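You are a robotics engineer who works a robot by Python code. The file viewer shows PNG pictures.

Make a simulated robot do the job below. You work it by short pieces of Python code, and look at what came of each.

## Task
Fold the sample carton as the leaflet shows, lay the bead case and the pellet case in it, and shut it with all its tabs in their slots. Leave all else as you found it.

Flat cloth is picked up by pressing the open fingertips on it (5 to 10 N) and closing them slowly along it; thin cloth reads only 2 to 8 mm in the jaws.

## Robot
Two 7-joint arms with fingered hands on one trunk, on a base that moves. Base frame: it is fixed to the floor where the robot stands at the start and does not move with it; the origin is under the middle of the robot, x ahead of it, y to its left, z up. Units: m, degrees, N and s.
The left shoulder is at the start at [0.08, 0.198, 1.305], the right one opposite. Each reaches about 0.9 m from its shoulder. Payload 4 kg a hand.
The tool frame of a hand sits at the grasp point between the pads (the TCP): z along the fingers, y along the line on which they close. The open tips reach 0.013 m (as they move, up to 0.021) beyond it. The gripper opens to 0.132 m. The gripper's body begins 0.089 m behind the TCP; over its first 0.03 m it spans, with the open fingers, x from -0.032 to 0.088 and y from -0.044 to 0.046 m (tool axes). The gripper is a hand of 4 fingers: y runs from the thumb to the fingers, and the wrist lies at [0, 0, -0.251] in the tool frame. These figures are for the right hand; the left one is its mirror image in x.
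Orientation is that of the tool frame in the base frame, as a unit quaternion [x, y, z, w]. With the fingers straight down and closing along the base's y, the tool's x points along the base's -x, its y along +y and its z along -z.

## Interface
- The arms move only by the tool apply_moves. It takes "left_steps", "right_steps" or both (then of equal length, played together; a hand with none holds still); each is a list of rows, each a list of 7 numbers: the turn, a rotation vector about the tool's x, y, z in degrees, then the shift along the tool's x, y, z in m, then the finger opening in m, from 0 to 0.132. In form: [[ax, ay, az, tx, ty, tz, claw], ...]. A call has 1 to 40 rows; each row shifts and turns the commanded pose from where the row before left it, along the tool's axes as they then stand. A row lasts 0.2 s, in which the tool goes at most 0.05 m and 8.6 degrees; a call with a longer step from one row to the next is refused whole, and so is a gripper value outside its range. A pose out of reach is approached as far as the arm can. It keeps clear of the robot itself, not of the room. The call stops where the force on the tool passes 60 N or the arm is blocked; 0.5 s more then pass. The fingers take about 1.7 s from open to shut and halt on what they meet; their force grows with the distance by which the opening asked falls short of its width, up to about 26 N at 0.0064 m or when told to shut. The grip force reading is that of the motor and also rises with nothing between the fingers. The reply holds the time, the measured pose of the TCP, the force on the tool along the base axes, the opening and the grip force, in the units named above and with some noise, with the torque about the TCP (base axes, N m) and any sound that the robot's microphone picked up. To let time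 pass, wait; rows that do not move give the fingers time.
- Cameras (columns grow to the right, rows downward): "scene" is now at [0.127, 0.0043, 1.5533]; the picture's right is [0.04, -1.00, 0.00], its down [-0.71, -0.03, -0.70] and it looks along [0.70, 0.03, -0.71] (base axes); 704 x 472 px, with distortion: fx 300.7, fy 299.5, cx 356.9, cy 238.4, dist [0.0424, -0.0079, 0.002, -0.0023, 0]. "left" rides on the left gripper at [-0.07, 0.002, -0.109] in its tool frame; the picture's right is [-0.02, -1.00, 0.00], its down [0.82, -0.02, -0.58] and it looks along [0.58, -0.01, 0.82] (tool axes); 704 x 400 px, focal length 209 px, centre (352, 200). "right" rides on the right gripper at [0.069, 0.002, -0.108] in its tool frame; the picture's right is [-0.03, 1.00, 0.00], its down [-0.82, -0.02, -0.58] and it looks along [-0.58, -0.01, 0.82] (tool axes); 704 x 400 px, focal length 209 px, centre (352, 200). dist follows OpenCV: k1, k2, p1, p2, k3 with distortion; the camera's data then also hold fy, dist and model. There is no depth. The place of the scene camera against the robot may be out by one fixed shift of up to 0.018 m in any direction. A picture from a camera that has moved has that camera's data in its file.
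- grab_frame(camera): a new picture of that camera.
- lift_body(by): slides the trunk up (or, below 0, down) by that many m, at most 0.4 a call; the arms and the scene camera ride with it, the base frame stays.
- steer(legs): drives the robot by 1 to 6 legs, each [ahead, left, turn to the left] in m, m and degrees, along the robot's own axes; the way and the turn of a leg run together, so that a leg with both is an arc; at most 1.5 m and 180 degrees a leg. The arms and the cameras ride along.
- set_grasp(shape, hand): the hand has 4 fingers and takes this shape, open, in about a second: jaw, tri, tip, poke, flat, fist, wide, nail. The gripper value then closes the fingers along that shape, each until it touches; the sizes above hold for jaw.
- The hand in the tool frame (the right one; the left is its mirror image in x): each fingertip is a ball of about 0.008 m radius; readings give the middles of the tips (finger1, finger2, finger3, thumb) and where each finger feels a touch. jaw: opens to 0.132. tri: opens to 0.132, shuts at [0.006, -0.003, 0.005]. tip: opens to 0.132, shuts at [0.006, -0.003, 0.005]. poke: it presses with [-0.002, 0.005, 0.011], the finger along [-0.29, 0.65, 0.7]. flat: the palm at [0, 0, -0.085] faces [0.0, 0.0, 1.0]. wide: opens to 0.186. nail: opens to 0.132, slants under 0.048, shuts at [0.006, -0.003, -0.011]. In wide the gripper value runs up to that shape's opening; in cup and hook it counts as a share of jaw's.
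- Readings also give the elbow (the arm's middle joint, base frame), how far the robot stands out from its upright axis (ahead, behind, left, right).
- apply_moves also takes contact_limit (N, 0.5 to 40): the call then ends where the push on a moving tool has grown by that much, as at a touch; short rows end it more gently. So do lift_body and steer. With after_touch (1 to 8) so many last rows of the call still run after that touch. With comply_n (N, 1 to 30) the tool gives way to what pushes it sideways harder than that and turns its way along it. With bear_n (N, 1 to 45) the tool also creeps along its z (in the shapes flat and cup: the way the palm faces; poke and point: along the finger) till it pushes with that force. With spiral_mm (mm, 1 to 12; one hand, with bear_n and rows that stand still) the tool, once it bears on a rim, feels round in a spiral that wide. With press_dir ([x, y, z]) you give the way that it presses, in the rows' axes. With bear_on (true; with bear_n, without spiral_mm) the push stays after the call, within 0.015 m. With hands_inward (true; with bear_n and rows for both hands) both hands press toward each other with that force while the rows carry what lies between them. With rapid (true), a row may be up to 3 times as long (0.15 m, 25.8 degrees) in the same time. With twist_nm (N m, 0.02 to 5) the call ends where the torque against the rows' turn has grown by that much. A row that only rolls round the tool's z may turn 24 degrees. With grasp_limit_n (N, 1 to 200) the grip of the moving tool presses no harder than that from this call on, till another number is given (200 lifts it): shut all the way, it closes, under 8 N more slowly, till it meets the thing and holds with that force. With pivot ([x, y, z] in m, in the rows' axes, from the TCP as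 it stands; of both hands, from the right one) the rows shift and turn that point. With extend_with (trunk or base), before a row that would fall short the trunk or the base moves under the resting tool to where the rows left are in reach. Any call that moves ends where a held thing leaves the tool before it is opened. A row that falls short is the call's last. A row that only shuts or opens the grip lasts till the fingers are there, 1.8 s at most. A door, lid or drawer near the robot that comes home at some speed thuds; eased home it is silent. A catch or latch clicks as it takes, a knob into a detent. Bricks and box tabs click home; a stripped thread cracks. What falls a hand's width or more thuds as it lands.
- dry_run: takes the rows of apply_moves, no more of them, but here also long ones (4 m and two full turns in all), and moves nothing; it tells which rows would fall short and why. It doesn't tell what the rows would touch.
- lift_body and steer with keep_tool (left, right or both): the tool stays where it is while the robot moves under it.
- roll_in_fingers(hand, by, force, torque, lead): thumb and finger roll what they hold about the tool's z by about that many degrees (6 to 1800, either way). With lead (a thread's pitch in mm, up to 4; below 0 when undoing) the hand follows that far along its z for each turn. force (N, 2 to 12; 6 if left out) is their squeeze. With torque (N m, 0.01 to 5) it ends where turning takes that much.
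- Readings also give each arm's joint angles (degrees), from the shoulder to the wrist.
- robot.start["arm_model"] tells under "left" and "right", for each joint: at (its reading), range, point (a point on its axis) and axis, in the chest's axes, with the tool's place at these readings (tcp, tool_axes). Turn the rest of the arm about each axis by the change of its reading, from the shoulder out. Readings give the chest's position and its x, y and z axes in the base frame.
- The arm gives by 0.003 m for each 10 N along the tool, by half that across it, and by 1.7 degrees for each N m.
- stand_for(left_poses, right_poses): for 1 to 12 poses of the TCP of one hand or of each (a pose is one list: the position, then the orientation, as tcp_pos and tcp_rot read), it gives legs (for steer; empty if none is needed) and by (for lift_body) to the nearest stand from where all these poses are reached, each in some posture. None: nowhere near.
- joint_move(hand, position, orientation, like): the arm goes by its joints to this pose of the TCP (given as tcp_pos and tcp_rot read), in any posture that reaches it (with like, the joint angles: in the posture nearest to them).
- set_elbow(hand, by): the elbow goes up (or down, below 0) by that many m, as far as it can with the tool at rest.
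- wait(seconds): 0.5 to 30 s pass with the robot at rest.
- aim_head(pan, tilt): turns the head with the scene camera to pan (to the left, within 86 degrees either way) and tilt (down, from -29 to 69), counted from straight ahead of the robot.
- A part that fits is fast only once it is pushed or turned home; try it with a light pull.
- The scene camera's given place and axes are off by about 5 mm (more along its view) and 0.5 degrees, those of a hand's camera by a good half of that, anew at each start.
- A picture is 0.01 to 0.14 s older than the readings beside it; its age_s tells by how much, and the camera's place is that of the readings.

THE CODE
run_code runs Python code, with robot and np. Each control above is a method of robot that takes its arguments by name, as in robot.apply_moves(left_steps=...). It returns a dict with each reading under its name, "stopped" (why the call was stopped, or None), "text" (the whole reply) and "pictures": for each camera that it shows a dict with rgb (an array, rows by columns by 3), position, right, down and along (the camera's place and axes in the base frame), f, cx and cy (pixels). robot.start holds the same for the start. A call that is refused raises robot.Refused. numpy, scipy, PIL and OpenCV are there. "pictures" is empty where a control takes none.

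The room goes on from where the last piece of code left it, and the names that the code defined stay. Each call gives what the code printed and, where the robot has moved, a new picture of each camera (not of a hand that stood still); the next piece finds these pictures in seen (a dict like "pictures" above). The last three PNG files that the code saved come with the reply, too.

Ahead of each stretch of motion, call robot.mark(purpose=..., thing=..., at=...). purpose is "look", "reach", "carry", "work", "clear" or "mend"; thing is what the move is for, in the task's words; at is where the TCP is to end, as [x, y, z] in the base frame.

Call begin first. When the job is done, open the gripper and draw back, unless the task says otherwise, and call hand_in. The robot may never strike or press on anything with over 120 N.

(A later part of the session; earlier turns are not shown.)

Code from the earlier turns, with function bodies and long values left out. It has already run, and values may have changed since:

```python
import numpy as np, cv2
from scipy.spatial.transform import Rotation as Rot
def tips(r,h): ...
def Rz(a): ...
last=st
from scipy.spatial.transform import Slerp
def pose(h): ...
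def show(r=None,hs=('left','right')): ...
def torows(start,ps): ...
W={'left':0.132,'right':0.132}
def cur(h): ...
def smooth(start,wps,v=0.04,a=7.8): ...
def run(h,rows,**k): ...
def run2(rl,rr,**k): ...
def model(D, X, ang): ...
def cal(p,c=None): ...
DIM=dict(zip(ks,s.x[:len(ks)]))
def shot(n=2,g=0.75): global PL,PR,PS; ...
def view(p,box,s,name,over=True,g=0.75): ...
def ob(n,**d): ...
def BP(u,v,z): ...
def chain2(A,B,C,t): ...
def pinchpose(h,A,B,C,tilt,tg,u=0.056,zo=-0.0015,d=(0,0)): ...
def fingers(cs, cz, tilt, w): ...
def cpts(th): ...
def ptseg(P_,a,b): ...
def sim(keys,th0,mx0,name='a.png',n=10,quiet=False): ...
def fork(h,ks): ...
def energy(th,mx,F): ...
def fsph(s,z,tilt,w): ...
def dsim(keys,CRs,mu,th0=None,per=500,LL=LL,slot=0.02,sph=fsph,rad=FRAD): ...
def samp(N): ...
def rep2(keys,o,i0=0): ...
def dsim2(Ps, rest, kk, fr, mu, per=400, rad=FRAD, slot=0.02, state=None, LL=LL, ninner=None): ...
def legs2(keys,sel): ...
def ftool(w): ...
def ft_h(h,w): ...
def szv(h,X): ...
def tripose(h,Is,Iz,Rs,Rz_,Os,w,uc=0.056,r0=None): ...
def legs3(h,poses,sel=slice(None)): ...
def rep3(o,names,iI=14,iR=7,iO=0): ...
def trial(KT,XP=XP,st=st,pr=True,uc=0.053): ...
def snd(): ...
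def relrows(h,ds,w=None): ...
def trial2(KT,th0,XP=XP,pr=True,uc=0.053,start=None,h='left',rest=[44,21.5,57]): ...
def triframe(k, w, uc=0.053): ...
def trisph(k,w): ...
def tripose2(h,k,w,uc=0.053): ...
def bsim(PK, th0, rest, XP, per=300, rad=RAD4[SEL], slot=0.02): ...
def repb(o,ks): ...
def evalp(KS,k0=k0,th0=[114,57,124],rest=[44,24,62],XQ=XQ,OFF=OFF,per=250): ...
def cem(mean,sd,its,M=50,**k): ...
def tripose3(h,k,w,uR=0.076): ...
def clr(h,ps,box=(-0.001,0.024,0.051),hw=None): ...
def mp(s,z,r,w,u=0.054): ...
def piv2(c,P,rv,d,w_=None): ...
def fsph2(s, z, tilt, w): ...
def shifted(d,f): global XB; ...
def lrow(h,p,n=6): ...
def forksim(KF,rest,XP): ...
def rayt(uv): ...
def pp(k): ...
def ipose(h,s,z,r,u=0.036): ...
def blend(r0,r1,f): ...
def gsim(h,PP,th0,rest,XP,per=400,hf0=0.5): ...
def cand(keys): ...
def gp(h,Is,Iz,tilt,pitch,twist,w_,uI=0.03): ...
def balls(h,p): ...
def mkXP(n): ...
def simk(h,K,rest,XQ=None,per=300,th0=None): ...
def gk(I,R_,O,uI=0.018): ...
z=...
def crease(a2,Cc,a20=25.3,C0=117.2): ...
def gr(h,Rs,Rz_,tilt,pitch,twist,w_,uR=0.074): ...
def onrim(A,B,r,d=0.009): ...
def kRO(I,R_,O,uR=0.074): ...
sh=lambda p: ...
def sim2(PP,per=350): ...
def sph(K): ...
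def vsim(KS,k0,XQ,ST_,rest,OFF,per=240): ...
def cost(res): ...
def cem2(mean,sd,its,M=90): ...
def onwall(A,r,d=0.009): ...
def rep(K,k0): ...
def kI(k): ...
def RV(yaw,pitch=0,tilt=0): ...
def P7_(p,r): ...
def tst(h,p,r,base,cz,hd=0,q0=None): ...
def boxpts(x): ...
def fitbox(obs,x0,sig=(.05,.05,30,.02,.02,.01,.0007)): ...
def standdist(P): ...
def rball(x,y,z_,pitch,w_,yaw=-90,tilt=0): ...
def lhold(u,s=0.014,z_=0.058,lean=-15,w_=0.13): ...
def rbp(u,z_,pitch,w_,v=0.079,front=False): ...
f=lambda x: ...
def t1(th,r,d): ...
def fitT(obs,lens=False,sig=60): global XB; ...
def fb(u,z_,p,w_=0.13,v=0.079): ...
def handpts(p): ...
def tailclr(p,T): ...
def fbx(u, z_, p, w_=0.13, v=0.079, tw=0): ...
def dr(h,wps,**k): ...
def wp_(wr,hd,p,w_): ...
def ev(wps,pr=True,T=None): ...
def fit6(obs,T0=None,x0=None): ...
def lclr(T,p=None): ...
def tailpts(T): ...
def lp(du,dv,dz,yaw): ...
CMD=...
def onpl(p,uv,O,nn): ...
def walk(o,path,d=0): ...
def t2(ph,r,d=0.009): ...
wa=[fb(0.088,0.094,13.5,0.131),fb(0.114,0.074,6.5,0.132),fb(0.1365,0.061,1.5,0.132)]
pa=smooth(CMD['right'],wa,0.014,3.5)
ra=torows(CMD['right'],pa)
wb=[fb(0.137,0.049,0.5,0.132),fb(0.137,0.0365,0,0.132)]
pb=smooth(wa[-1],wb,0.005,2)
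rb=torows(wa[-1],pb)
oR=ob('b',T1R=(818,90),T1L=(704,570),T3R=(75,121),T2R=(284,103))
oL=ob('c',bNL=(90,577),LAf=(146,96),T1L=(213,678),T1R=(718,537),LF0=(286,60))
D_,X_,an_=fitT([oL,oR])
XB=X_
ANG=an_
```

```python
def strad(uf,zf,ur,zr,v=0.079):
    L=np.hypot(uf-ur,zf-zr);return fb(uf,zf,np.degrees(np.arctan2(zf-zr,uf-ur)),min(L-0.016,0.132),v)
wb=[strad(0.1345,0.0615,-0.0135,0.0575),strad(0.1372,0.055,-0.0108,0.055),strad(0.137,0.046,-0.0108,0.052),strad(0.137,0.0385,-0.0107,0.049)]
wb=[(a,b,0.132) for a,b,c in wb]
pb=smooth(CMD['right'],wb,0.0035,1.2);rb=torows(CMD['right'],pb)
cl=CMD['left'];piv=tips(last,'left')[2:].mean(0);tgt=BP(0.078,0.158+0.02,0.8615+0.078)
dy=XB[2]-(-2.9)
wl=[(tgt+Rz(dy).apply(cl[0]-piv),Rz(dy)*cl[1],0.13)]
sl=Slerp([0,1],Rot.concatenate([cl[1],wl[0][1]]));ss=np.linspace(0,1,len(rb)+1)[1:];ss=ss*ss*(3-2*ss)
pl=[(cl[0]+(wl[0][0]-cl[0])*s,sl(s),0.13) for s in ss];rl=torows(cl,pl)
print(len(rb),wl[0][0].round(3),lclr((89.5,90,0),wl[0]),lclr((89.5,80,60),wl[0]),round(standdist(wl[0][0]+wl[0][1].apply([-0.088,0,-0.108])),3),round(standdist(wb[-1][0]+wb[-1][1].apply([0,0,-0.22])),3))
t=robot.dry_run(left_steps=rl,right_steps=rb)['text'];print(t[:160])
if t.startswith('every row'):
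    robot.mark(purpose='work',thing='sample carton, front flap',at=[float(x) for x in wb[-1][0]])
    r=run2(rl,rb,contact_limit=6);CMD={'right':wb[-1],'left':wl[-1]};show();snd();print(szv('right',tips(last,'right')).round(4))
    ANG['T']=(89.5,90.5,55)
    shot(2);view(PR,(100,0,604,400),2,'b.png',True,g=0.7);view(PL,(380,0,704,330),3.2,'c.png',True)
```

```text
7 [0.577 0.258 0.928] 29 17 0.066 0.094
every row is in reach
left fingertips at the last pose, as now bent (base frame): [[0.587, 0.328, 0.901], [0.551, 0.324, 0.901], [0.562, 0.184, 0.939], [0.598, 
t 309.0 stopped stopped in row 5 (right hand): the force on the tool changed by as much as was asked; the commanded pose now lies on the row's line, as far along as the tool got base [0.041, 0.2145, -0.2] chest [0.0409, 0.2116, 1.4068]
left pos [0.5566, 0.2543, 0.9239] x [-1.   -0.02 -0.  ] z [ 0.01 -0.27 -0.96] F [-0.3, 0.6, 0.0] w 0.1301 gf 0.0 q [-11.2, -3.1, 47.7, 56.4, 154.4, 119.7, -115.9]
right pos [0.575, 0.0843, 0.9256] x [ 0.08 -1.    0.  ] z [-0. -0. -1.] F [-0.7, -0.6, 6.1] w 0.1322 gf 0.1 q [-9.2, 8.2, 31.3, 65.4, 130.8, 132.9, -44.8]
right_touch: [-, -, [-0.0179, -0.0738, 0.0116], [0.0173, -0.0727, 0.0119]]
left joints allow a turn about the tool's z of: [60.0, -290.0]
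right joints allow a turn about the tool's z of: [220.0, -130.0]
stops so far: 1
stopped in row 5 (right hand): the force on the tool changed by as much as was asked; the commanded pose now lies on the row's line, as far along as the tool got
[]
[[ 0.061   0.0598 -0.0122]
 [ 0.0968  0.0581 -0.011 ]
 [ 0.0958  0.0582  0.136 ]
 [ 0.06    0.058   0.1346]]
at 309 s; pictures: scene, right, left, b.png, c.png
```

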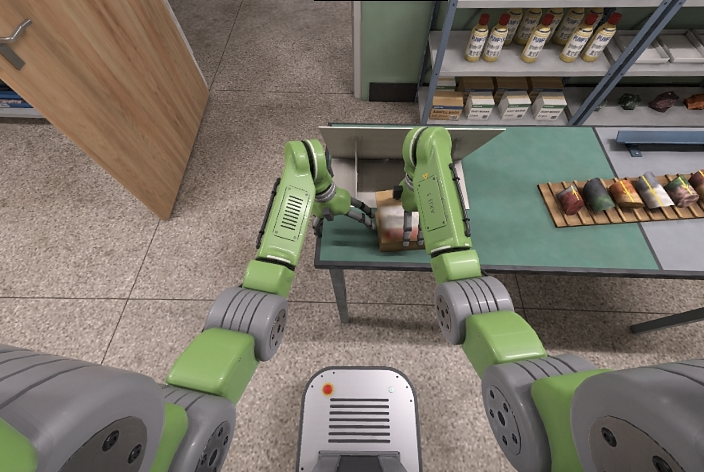

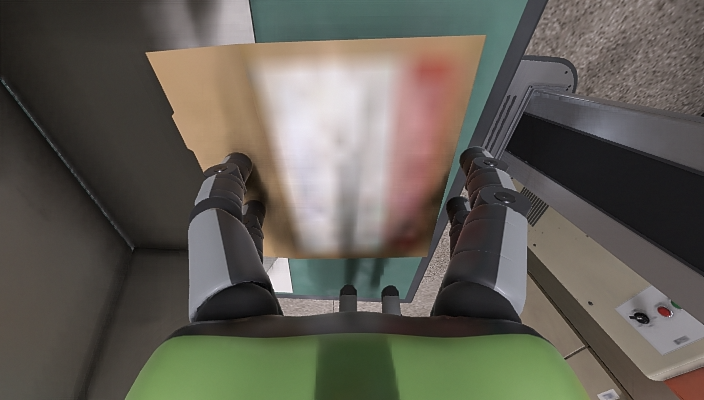

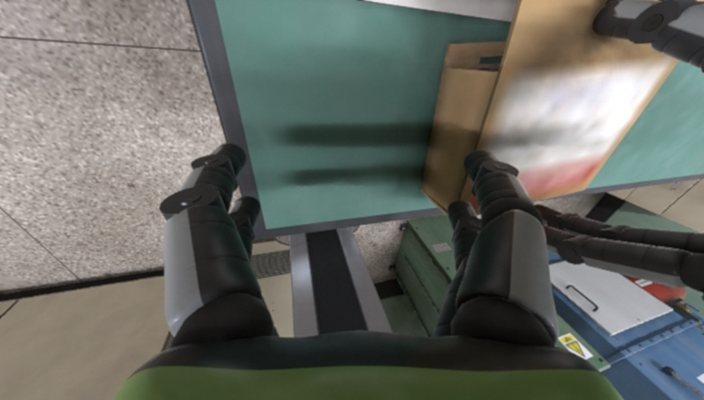

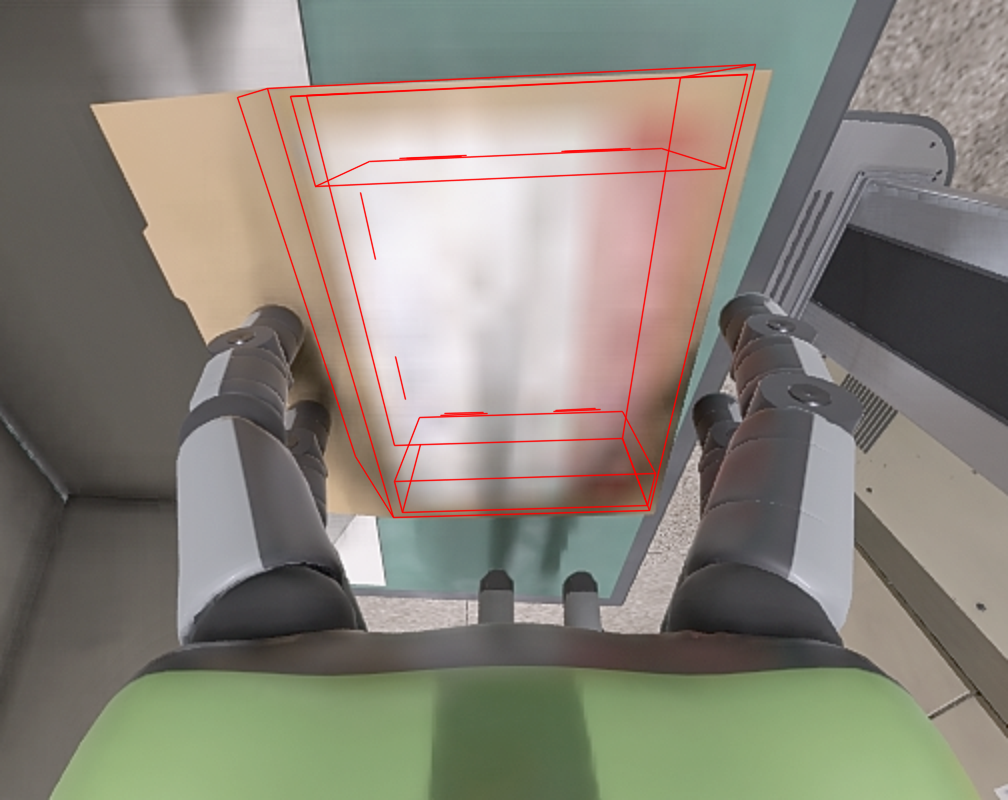

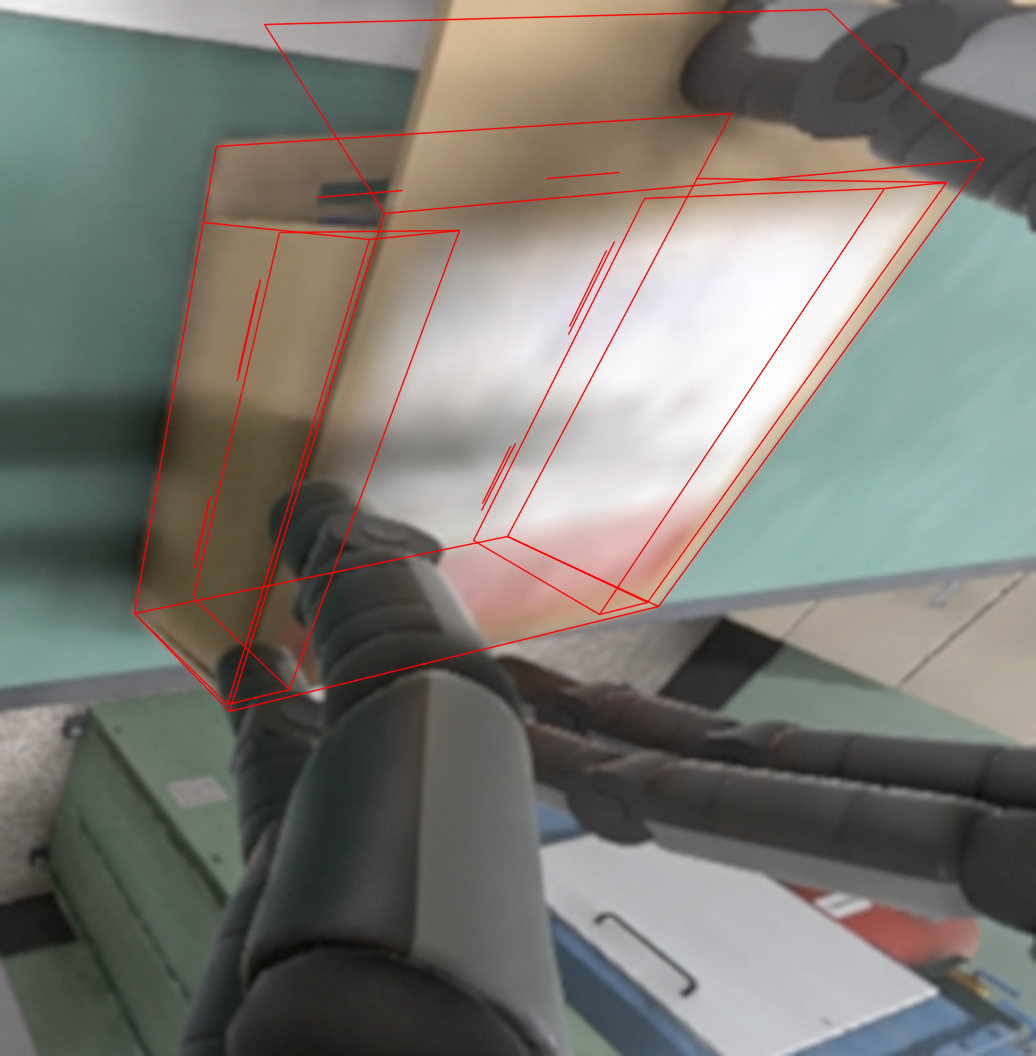

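```python
view(PR,(100,0,604,400),2.2,'b.png',False,g=0.8);view(PL,(400,0,704,260),3.6,'c.png',False,g=0.6);view(PS,(365,175,435,265),10,'a.png',False)
print(last['right_wrist_torque'],last['right_fingertips'])
```

```text
[0.03, -0.39, -0.03] [[0.0179, 0.0739, 0.0047], [-0.0179, 0.0731, 0.0062], [-0.0185, -0.0739, 0.0055], [0.0173, -0.0729, 0.0058]]
at 309 s; pictures: b.png, c.png, a.png
```

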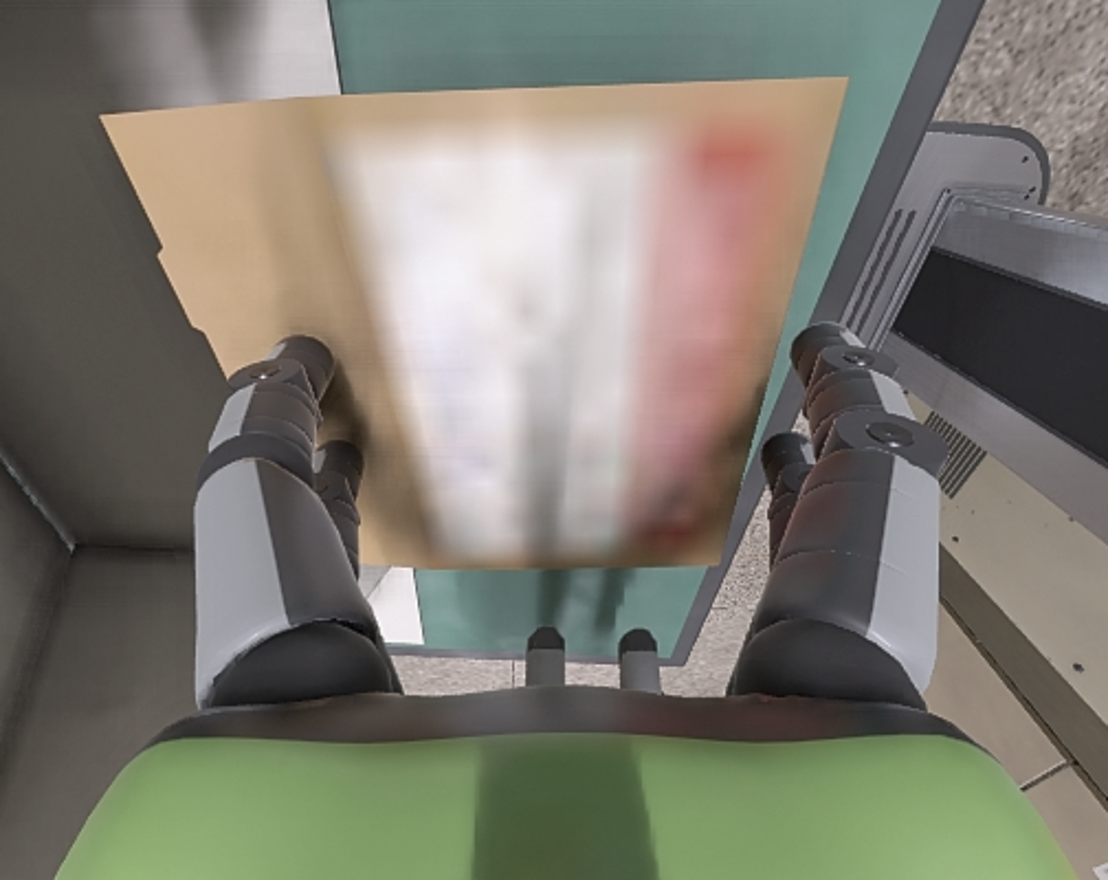

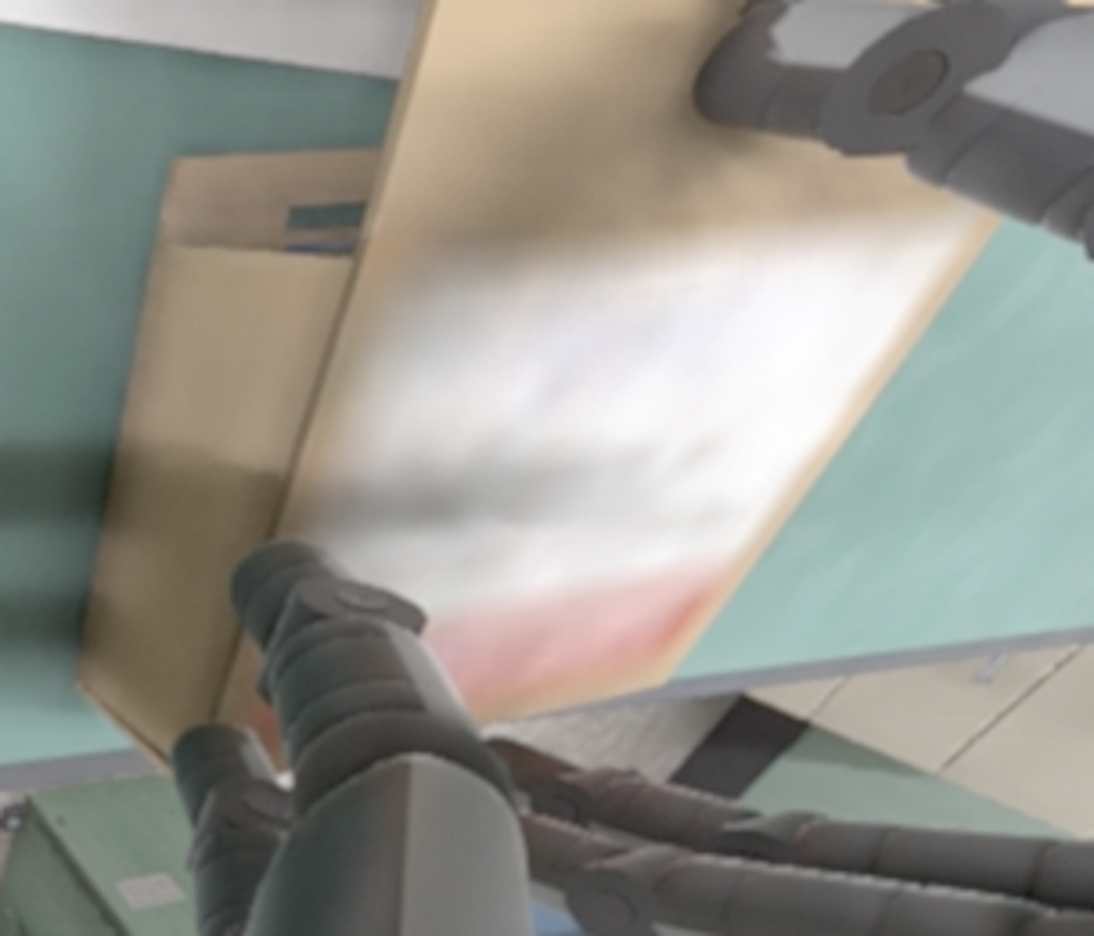

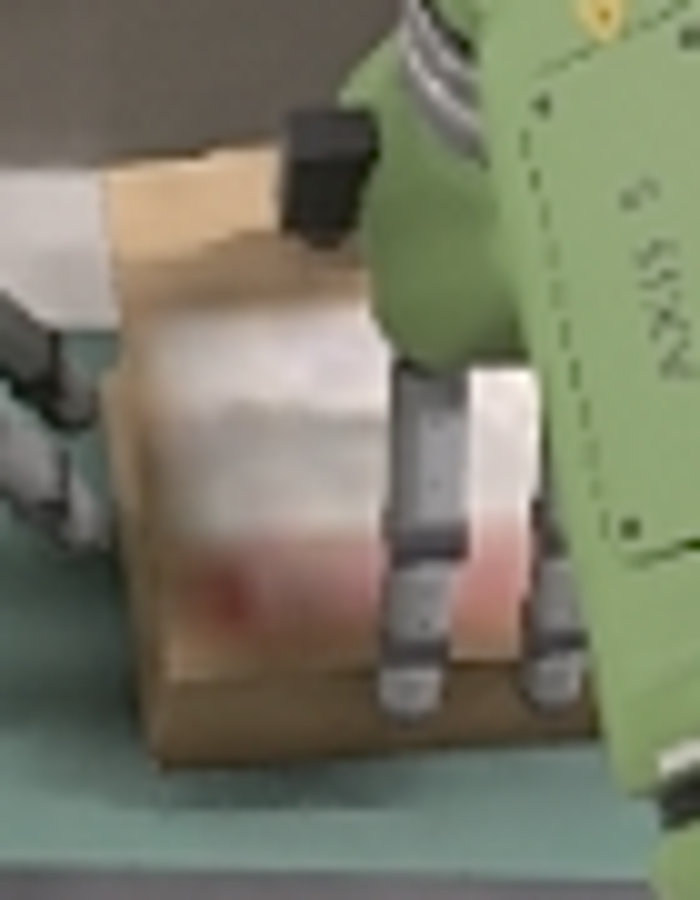

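```python
oR=ob('b',T1R=(848,77),T1L=(718,565),T3R=(100,115),T2R=(300,97))
oL=ob('c',bNL=(78,682),LAf=(158,244),bFL=(174,159),T1R=(666,682),LF0=(288,217),T2L=(364,240),LBf=(352,257))
oS=ob('a',bNL=(157,770),T1L=(168,682),T3L=(103,172))
x6,m6,R6=fit6([oL,oR,oS],(89.5,90,5));D_,X_,an_=fitT([oL,oR,oS])
for k in('bNR','bNL','bFR','bFL','T1R','T1L','T2R','T2L','T3R','T3L'): print(k,m6[k].round(4))
print(R6.inv().apply(tips(last,'right')-x6[:3]).round(4));print(R6.inv().apply(tips(last,'left')-x6[:3]).round(4))
```

```text
pos [0.5206 0.002  0.8642] yaw,pitch,roll [ 4.9  0.2 -0.3] T [86.8 92.7 10.2] walls [92.4 92. ] rms 0.97
[0.5207 0.0019 4.8902] T [86.8 92.4 10. ] walls [92.9 92. ] [0.051  0.1172 0.052 ] rms 1.25
bNR [0.5206 0.002  0.8642]
bNL [0.5072 0.1596 0.8633]
bFR [0.6474 0.0128 0.8637]
bFL [0.634  0.1704 0.8628]
T1R [0.518  0.0021 0.9152]
T1L [0.5046 0.1597 0.9142]
T2R [0.6348 0.012  0.9156]
T2L [0.6213 0.1696 0.9147]
T3R [0.6858 0.0163 0.9066]
T3L [0.6724 0.1739 0.9057]
[[-0.0131  0.0595  0.0574]
 [-0.0121  0.0953  0.0559]
 [ 0.1349  0.0952  0.0566]
 [ 0.1337  0.0594  0.0562]]
[[0.0795 0.3154 0.0374]
 [0.0439 0.3186 0.0372]
 [0.0343 0.1776 0.0751]
 [0.0699 0.175  0.0748]]
at 309 s; pictures: none, as the robot has not moved
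```

```python
XB=np.array([0.5207,0.0019,4.9,0.8622]);ANG['T']=(87.5,92.4,10)
cl=cur('left');piv=tips(last,'left')[2:].mean(0);yl=np.degrees(np.arctan2(-cl[1].as_matrix()[1,0],-cl[1].as_matrix()[0,0]));dy=XB[2]-yl;print(yl)
def lpose(u,v,z_,f=1): return (BP(u,v,0.8615+z_)+Rz(dy*f).apply(cl[0]-piv),Rz(dy*f)*cl[1],0.13)
pl=[lpose(0.057,0.168,0.075,0.3),lpose(0.064,0.155,0.0735,0.7),lpose(0.069,0.146,0.069),lpose(0.07,0.1435,0.063),lpose(0.07,0.1435,0.058),lpose(0.07,0.144,0.0535)]
rl=torows(cl,pl)+z(0.13,2)
t=robot.dry_run(left_steps=rl)['text'];print(t[:30])
if t.startswith('every row'):
    robot.mark(purpose='reach',thing='sample carton, lid',at=[float(x) for x in pl[-1][0]])
    run('left',rl);CMD['left']=pl[-1];show();snd();print(szv('right',tips(last,'left'))[2:].round(4),szv('right',tips(last,'right')).round(4))
    shot(2);view(PR,(100,0,604,400),2,'b.png',True,g=0.7);view(PL,(380,0,704,330),3.2,'c.png',True)
```

```text
0.9545806911621528
every row is in reach
left fin
t 311.3 stopped None base [0.0409, 0.2145, -0.2] chest [0.0405, 0.2119, 1.4069]
left pos [0.5705, 0.2214, 0.9051] x [-1.   -0.09 -0.01] z [ 0.03 -0.28 -0.96] F [-1.4, 0.3, 5.4] w 0.1285 gf 0.1 q [-14.5, 2.6, 41.0, 53.9, 158.9, 111.1, -105.0]
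right pos [0.5755, 0.0846, 0.9261] x [ 0.09 -1.    0.  ] z [-0.02 -0.   -1.  ] F [-0.1, -0.2, 4.9] w 0.1317 gf 0.0 q [-9.1, 8.9, 31.4, 64.3, 130.2, 133.9, -45.9]
left_mean force: [-1.35, 1.12, 6.29]
left_touch: [-, -, [0.0193, -0.072, 0.0097], [-0.0188, -0.0717, 0.011]]
right_mean force: [0.15, -0.92, 4.32]
right_touch: [-, -, [-0.018, -0.0748, 0.0123], [0.0178, -0.0738, 0.0122]]
left joints allow a turn about the tool's z of: [70.0, -280.0]
stops so far: 1
[]
[[0.1409 0.061  0.0504]
 [0.1428 0.0618 0.0881]] [[ 0.0598  0.0614 -0.0123]
 [ 0.0955  0.0598 -0.0116]
 [ 0.0951  0.0577  0.1356]
 [ 0.0596  0.0573  0.1353]]
at 311 s; pictures: scene, left, b.png, c.png
```

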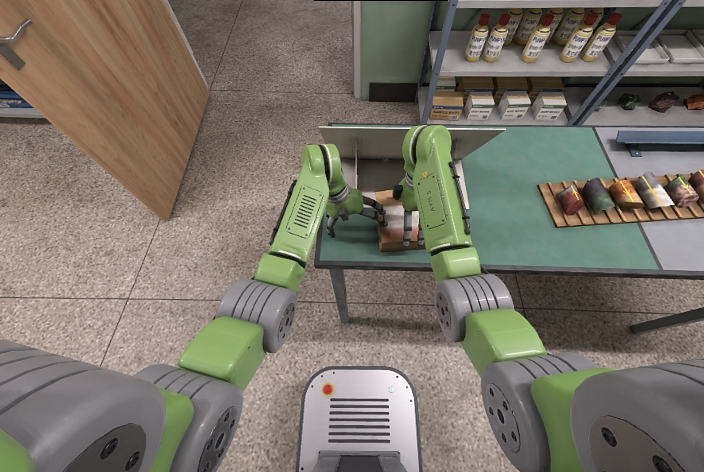

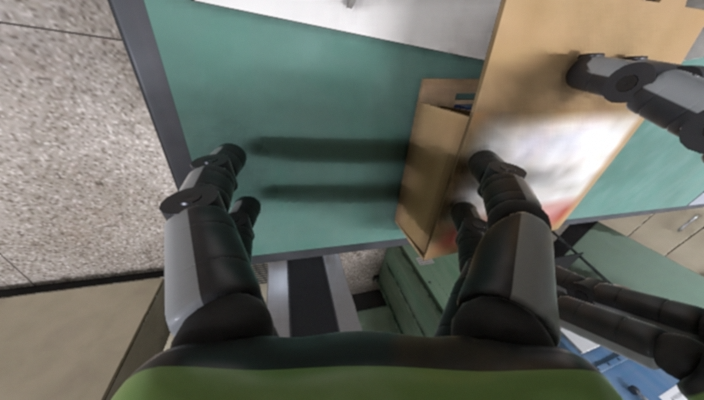

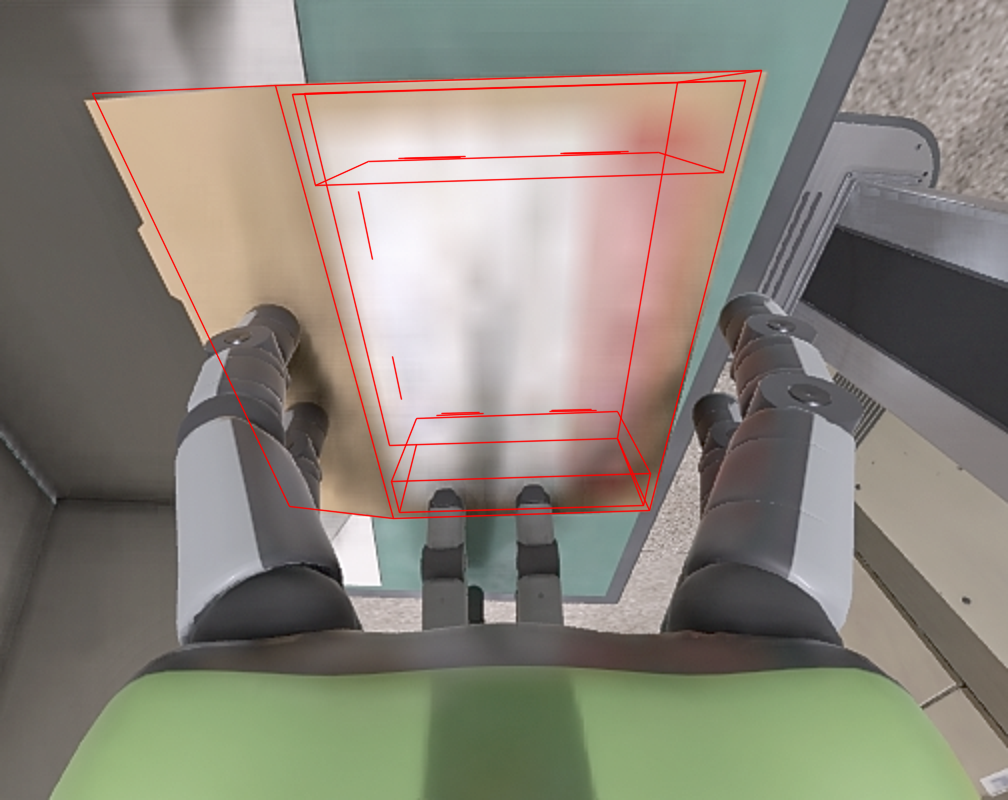

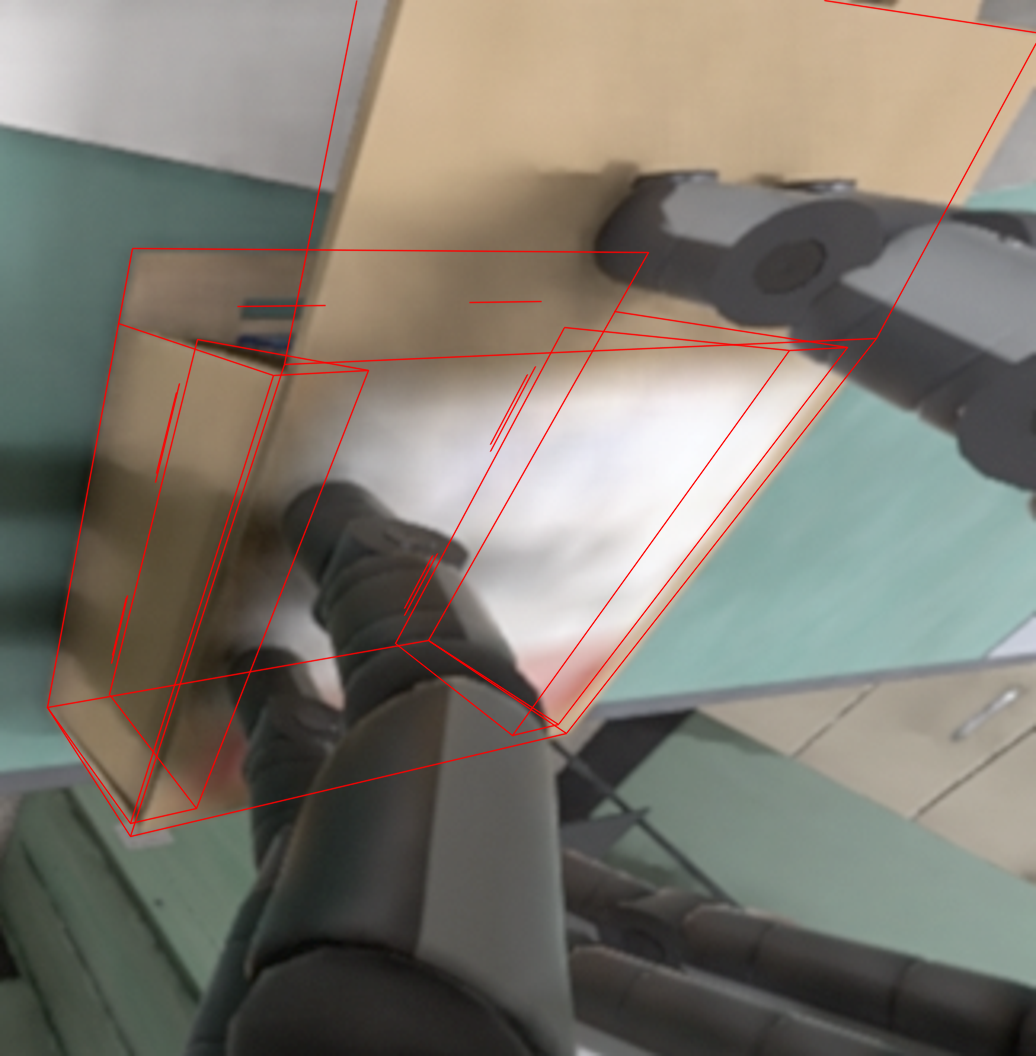

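```python
def fz(uf,zf,p,w_=0.132): return fb(uf,zf,p,w_)
s0=fz(0.1355,0.055,-1.3)   # commanded pose, estimated
cr=cur('right');print((cr[0]-s0[0]).round(4))
wb=[fz(0.137,0.048,-2.5),fz(0.1365,0.04,-4.3),fz(0.1355,0.0325,-6)]
pb=smooth(s0,wb,0.0032,1.0);rb=torows(s0,pb)
rl=relrows('left',[[0,0.0003,-0.003]])+z(0.13,len(rb)-1)
t=robot.dry_run(left_steps=rl,right_steps=rb)['text'];print(len(rb),t[:30],round(standdist(wb[-1][0]+wb[-1][1].apply([0,0,-0.21])),3))
if t.startswith('every row'):
    robot.mark(purpose='work',thing='sample carton, front flap',at=[float(x) for x in wb[-1][0]])
    r=run2(rl,rb,contact_limit=24);CMD['right']=wb[-1];show();snd();print(szv('right',tips(last,'right')).round(4),last['right_wrist_torque'])
    ANG['T']=(88.5,91.5,50)
    shot(2);view(PR,(100,0,604,400),2,'b.png',True,g=0.7);view(PL,(380,0,704,330),3.2,'c.png',True)
```

```text
[ 0.0001 -0.0013  0.0029]
6 every row is in reach
left fin 0.087
t 313.0 stopped None base [0.041, 0.2145, -0.2] chest [0.0383, 0.2128, 1.4073]
left pos [0.5716, 0.2224, 0.9044] x [-1.   -0.09 -0.01] z [ 0.04 -0.29 -0.96] F [-0.9, -0.1, 10.6] w 0.13 gf 0.1 q [-14.2, 2.7, 40.6, 53.9, 159.9, 110.4, -105.0]
right pos [0.5783, 0.0846, 0.9122] x [ 0.09 -1.    0.  ] z [-0.09 -0.01 -1.  ] F [1.1, 0.4, 10.1] w 0.132 gf 0.1 q [-8.9, 14.3, 28.0, 57.8, 131.0, 133.3, -45.6]
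left_touch: [-, -, [0.0189, -0.073, 0.0103], [-0.0181, -0.0722, 0.0101]]
right_touch: [[0.0187, 0.0678, 0.0039], [-0.0176, 0.0686, 0.0039], [-0.0186, -0.0728, 0.0093], [0.0194, -0.0732, 0.0088]]
left joints allow a turn about the tool's z of: [70.0, -280.0]
right joints allow a turn about the tool's z of: [220.0, -130.0]
stops so far: 1
[]
[[ 0.0586  0.0524 -0.0109]
 [ 0.0951  0.0523 -0.0108]
 [ 0.0962  0.0391  0.1399]
 [ 0.0581  0.0404  0.1419]] [0.06, -0.58, 0.02]
at 313 s; pictures: scene, right, b.png, c.png
```

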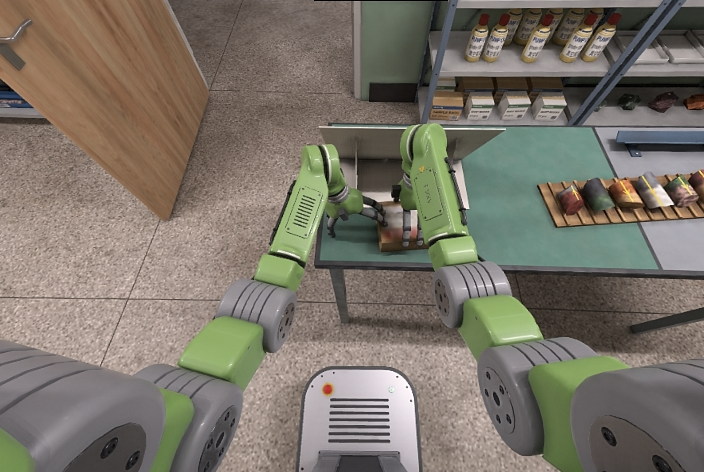

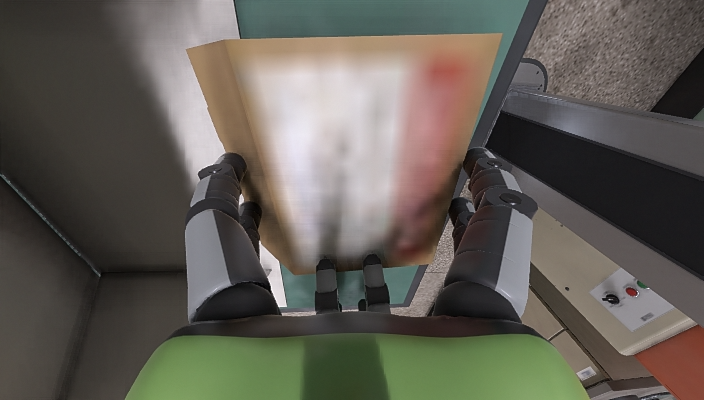

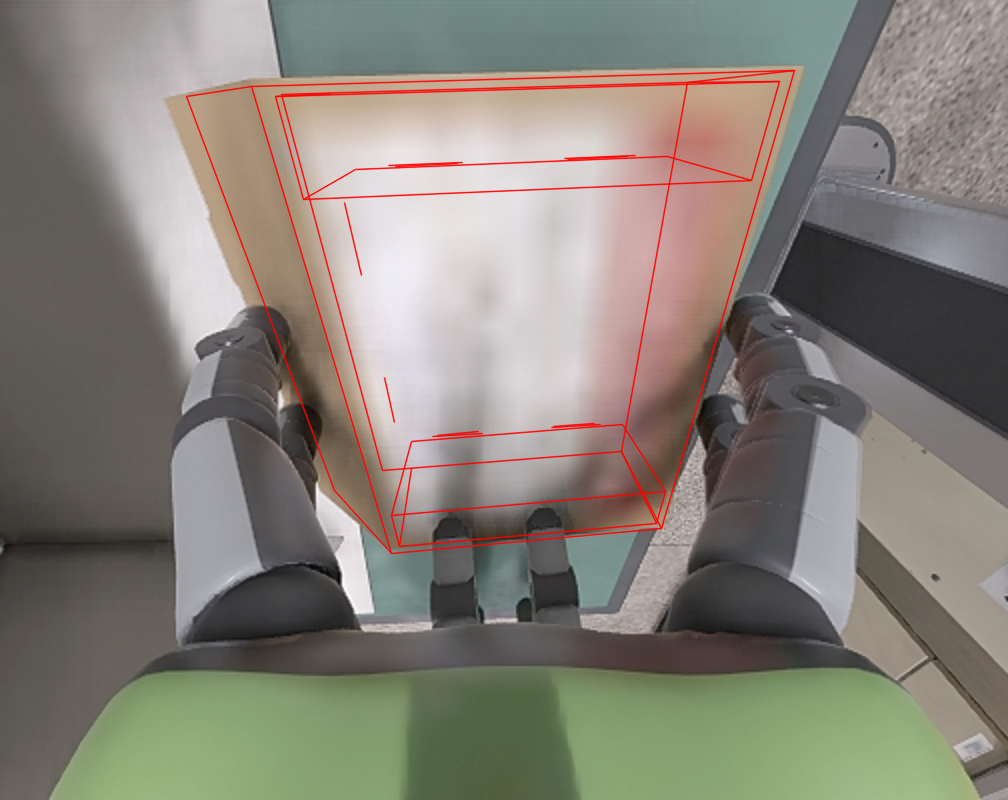

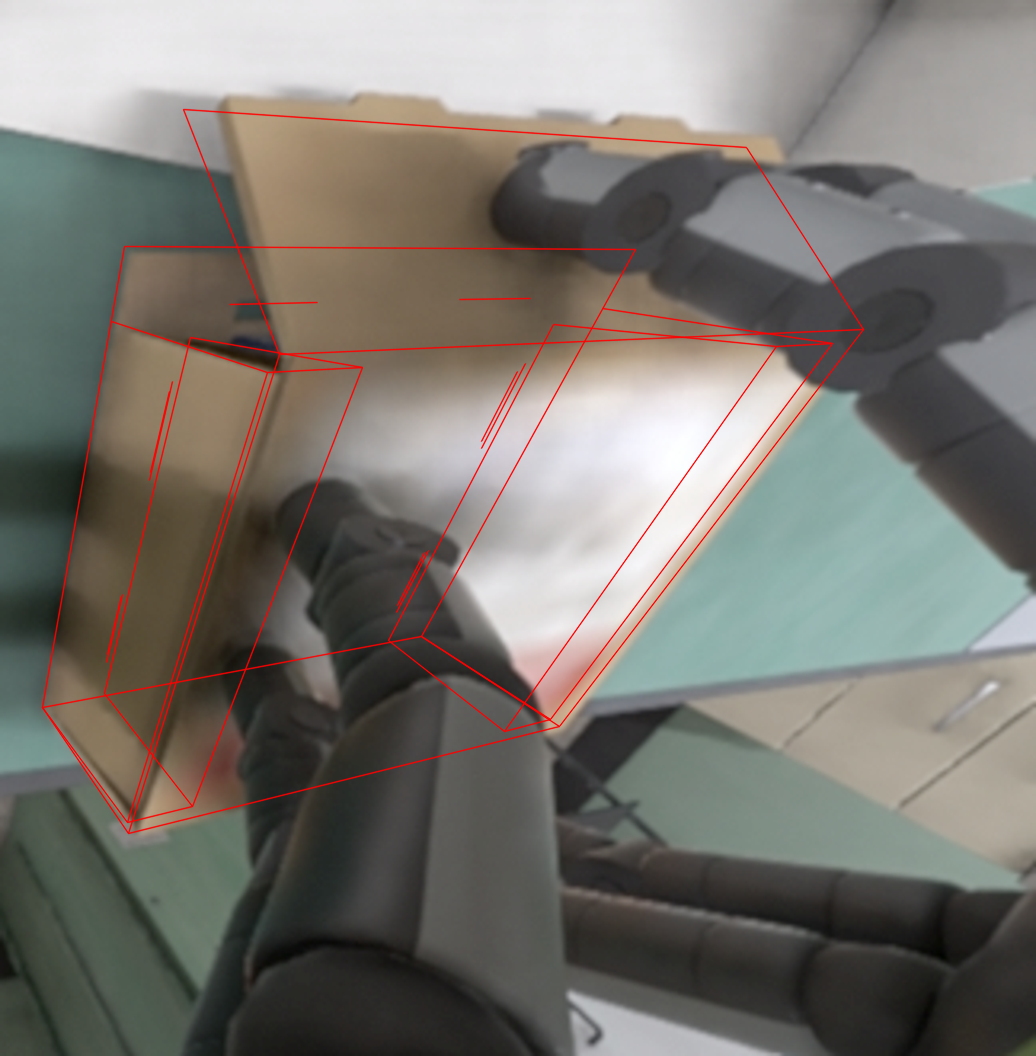

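```python
view(PL,(400,10,640,160),4.5,'c.png',False,g=0.7);view(PL,(385,190,465,280),9,'d.png',False,g=0.6);view(PR,(170,20,520,290),3,'b.png',False,g=0.8)
```

```text
at 313 s; pictures: c.png, d.png, b.png
```

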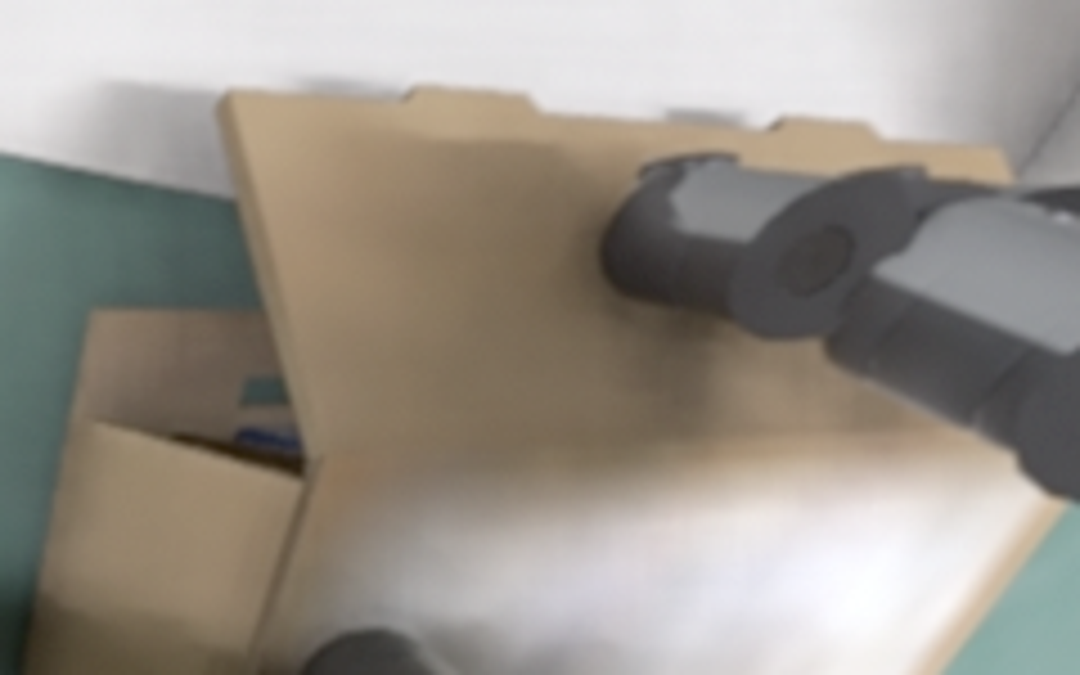

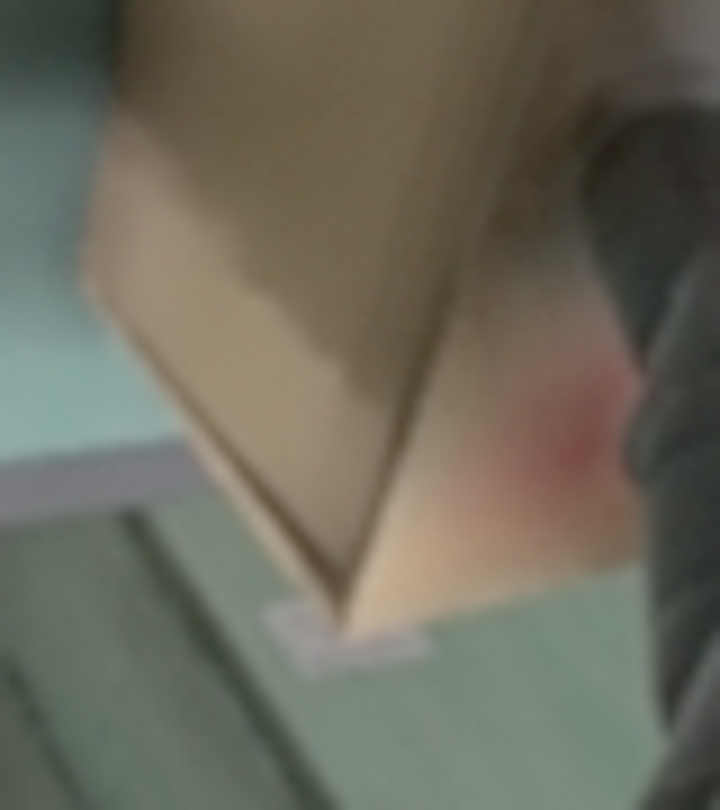

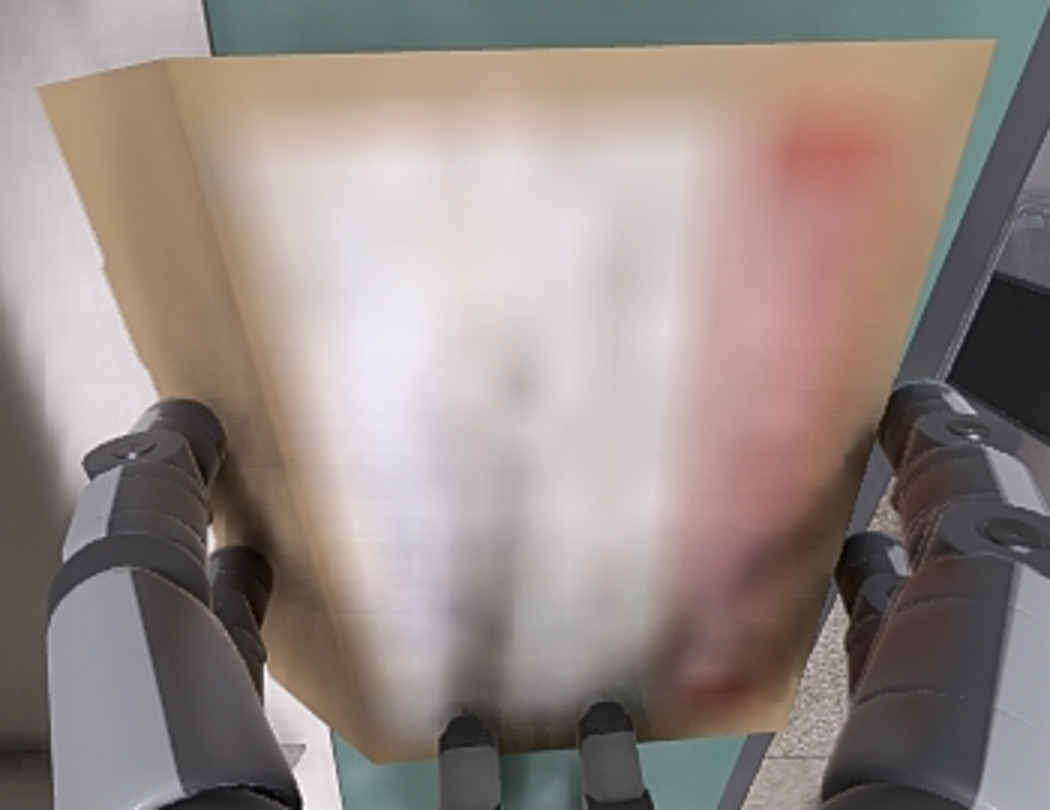

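```python
def prof(o,v=0.158):
    p,d=o
    for k,uv in d.items():
        P=onpl(p,uv,BP(0,v,0),Rz(XB[2]).apply([0,1,0]));q=szv('right',[P])[0];print(k,'u %.4f z %.4f'%(q[2],q[1]),end='; ')
    print()
prof(ob('c',tipO=(232,92),tipI=(216,106),hingeO=(324,456),hingeI=(306,460),lipTop=(91,310),wallFoot=(72,420),wallTop=(304,485)))
prof(ob('d',bN=(83,275),T1o=(345,640),wallRearTop=(342,565)))
prof(ob('b',T1=(995,39),T2=(165,58),T3=(37,89)),0.0)
prof(ob('b',T1=(783,730),T2=(375,764)),0.158)
prof(ob('c',t0=(420,87),t1=(525,95)),0.117)
def tri2(a,b):
    A=[];B=[]
    for p,uv in(a,b):
        q=cal(p);d=np.array(q['along'])+(uv[0]-q['cx'])/q['f']*np.array(q['right'])+(uv[1]-q['cy'])/q['f']*np.array(q['down']);d/=np.linalg.norm(d);M=np.eye(3)-np.outer(d,d);A.append(M);B.append(M@q['position'])
    return szv('right',[np.linalg.lstsq(np.vstack(A),np.hstack(B),rcond=None)[0]])[0].round(4)
print('v,z,u T3R',tri2((PL,ob('c',a=(1002,147))[1]['a']),(PR,ob('b',a=(37,89))[1]['a'])))
print('T2L',tri2((PL,ob('c',a=(324,456))[1]['a']),(PR,ob('b',a=(375,764))[1]['a'])))
print('T1L',tri2((PL,ob('d',a=(345,640))[1]['a']),(PR,ob('b',a=(783,730))[1]['a'])))
```

```text
tipO u 0.1502 z 0.0238; tipI u 0.1490 z 0.0214; hingeO u 0.1162 z 0.0546; hingeI u 0.1152 z 0.0522; lipTop u 0.1261 z 0.0025; wallFoot u 0.1110 z 0.0028; wallTop u 0.1127 z 0.0531; 
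bN u 0.0015 z 0.0021; T1o u 0.0017 z 0.0552; wallRearTop u 0.0083 z 0.0521; 
T1 u 0.0063 z 0.0657; T2 u 0.1074 z 0.0738; T3 u 0.1680 z -0.0115; 
T1 u -0.0020 z 0.0513; T2 u 0.1166 z 0.0501; 
t0 u 0.1536 z 0.0097; t1 u 0.1516 z 0.0268; 
v,z,u T3R [0.001  0.0172 0.1517]
T2L [0.1554 0.0521 0.1157]
T1L [ 0.156   0.0531 -0.0011]
at 313 s; pictures: none, as the robot has not moved
```

```python
def wrow(h,du,dz,dp=0,w_=None,piv=None):
    # shift along the carton's u and z, pitch (front up > 0) about the point piv (u,z); one row from the present orientation
    p,r=pose(h);Uv=Rz(XB[2]).apply([1,0,0]);Vv=Rz(XB[2]).apply([0,1,0]);Q=Rot.from_rotvec(-np.radians(dp)*Vv)
    c=p if piv is None else BP(piv[0],0.079,0.8615+piv[1]);p1=c+Q.apply(p-c)+du*Uv+[0,0,dz]
    return torows((p,r),[(p1,Q*r,W[h] if w_ is None else w_)])[0]
def st():
    print('t',last['t'],last['stopped'],'R F',last['right_ft_force'],last.get('right_mean force'),'T',last['right_wrist_torque'],'w',last['right_grip_width'],'gf',last['right_grasp_force'],'L F',last['left_ft_force'],last.get('left_mean force'))
    print('touch',last.get('right_touch'));print(szv('right',tips(last,'right')).round(4).tolist(),szv('right',tips(last,'left'))[2:].round(4).tolist());snd()
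rows=[wrow('right',-0.0015,0,0,0.132),wrow('right',-0.0015,0,0,0.128)]+z(0.128,2)
robot.mark(purpose='work',thing='sample carton, front flap',at=[float(x) for x in pose('right')[0]+[-0.003,0,0]])
run('right',rows,grasp_limit_n=14);st()
ANG['T']=(88.5,91.5,57)
shot(2);view(PR,(170,20,520,290),2.6,'b.png',True,g=0.8);view(PL,(400,10,640,160),4.5,'c.png',False,g=0.7)
```

```text
t 314.6 None R F [4.6, 0.6, 4.6] [4.41, 0.55, 5.82] T [0.0, -0.03, 0.0] w 0.1308 gf 5.0 L F [-3.5, -1.3, 12.0] [-1.72, -0.62, 10.77]
touch [[0.0173, 0.0641, 0.0032], [-0.0181, 0.0637, 0.0043], [-0.0176, -0.0705, 0.0091], [0.0194, -0.07, 0.0097]]
[[0.059, 0.0508, -0.0092], [0.0953, 0.051, -0.0096], [0.095, 0.0372, 0.1347], [0.0577, 0.0351, 0.134]] [[0.1435, 0.0601, 0.053], [0.1437, 0.0604, 0.0881]]
[]
at 315 s; pictures: scene, right, b.png, c.png
```

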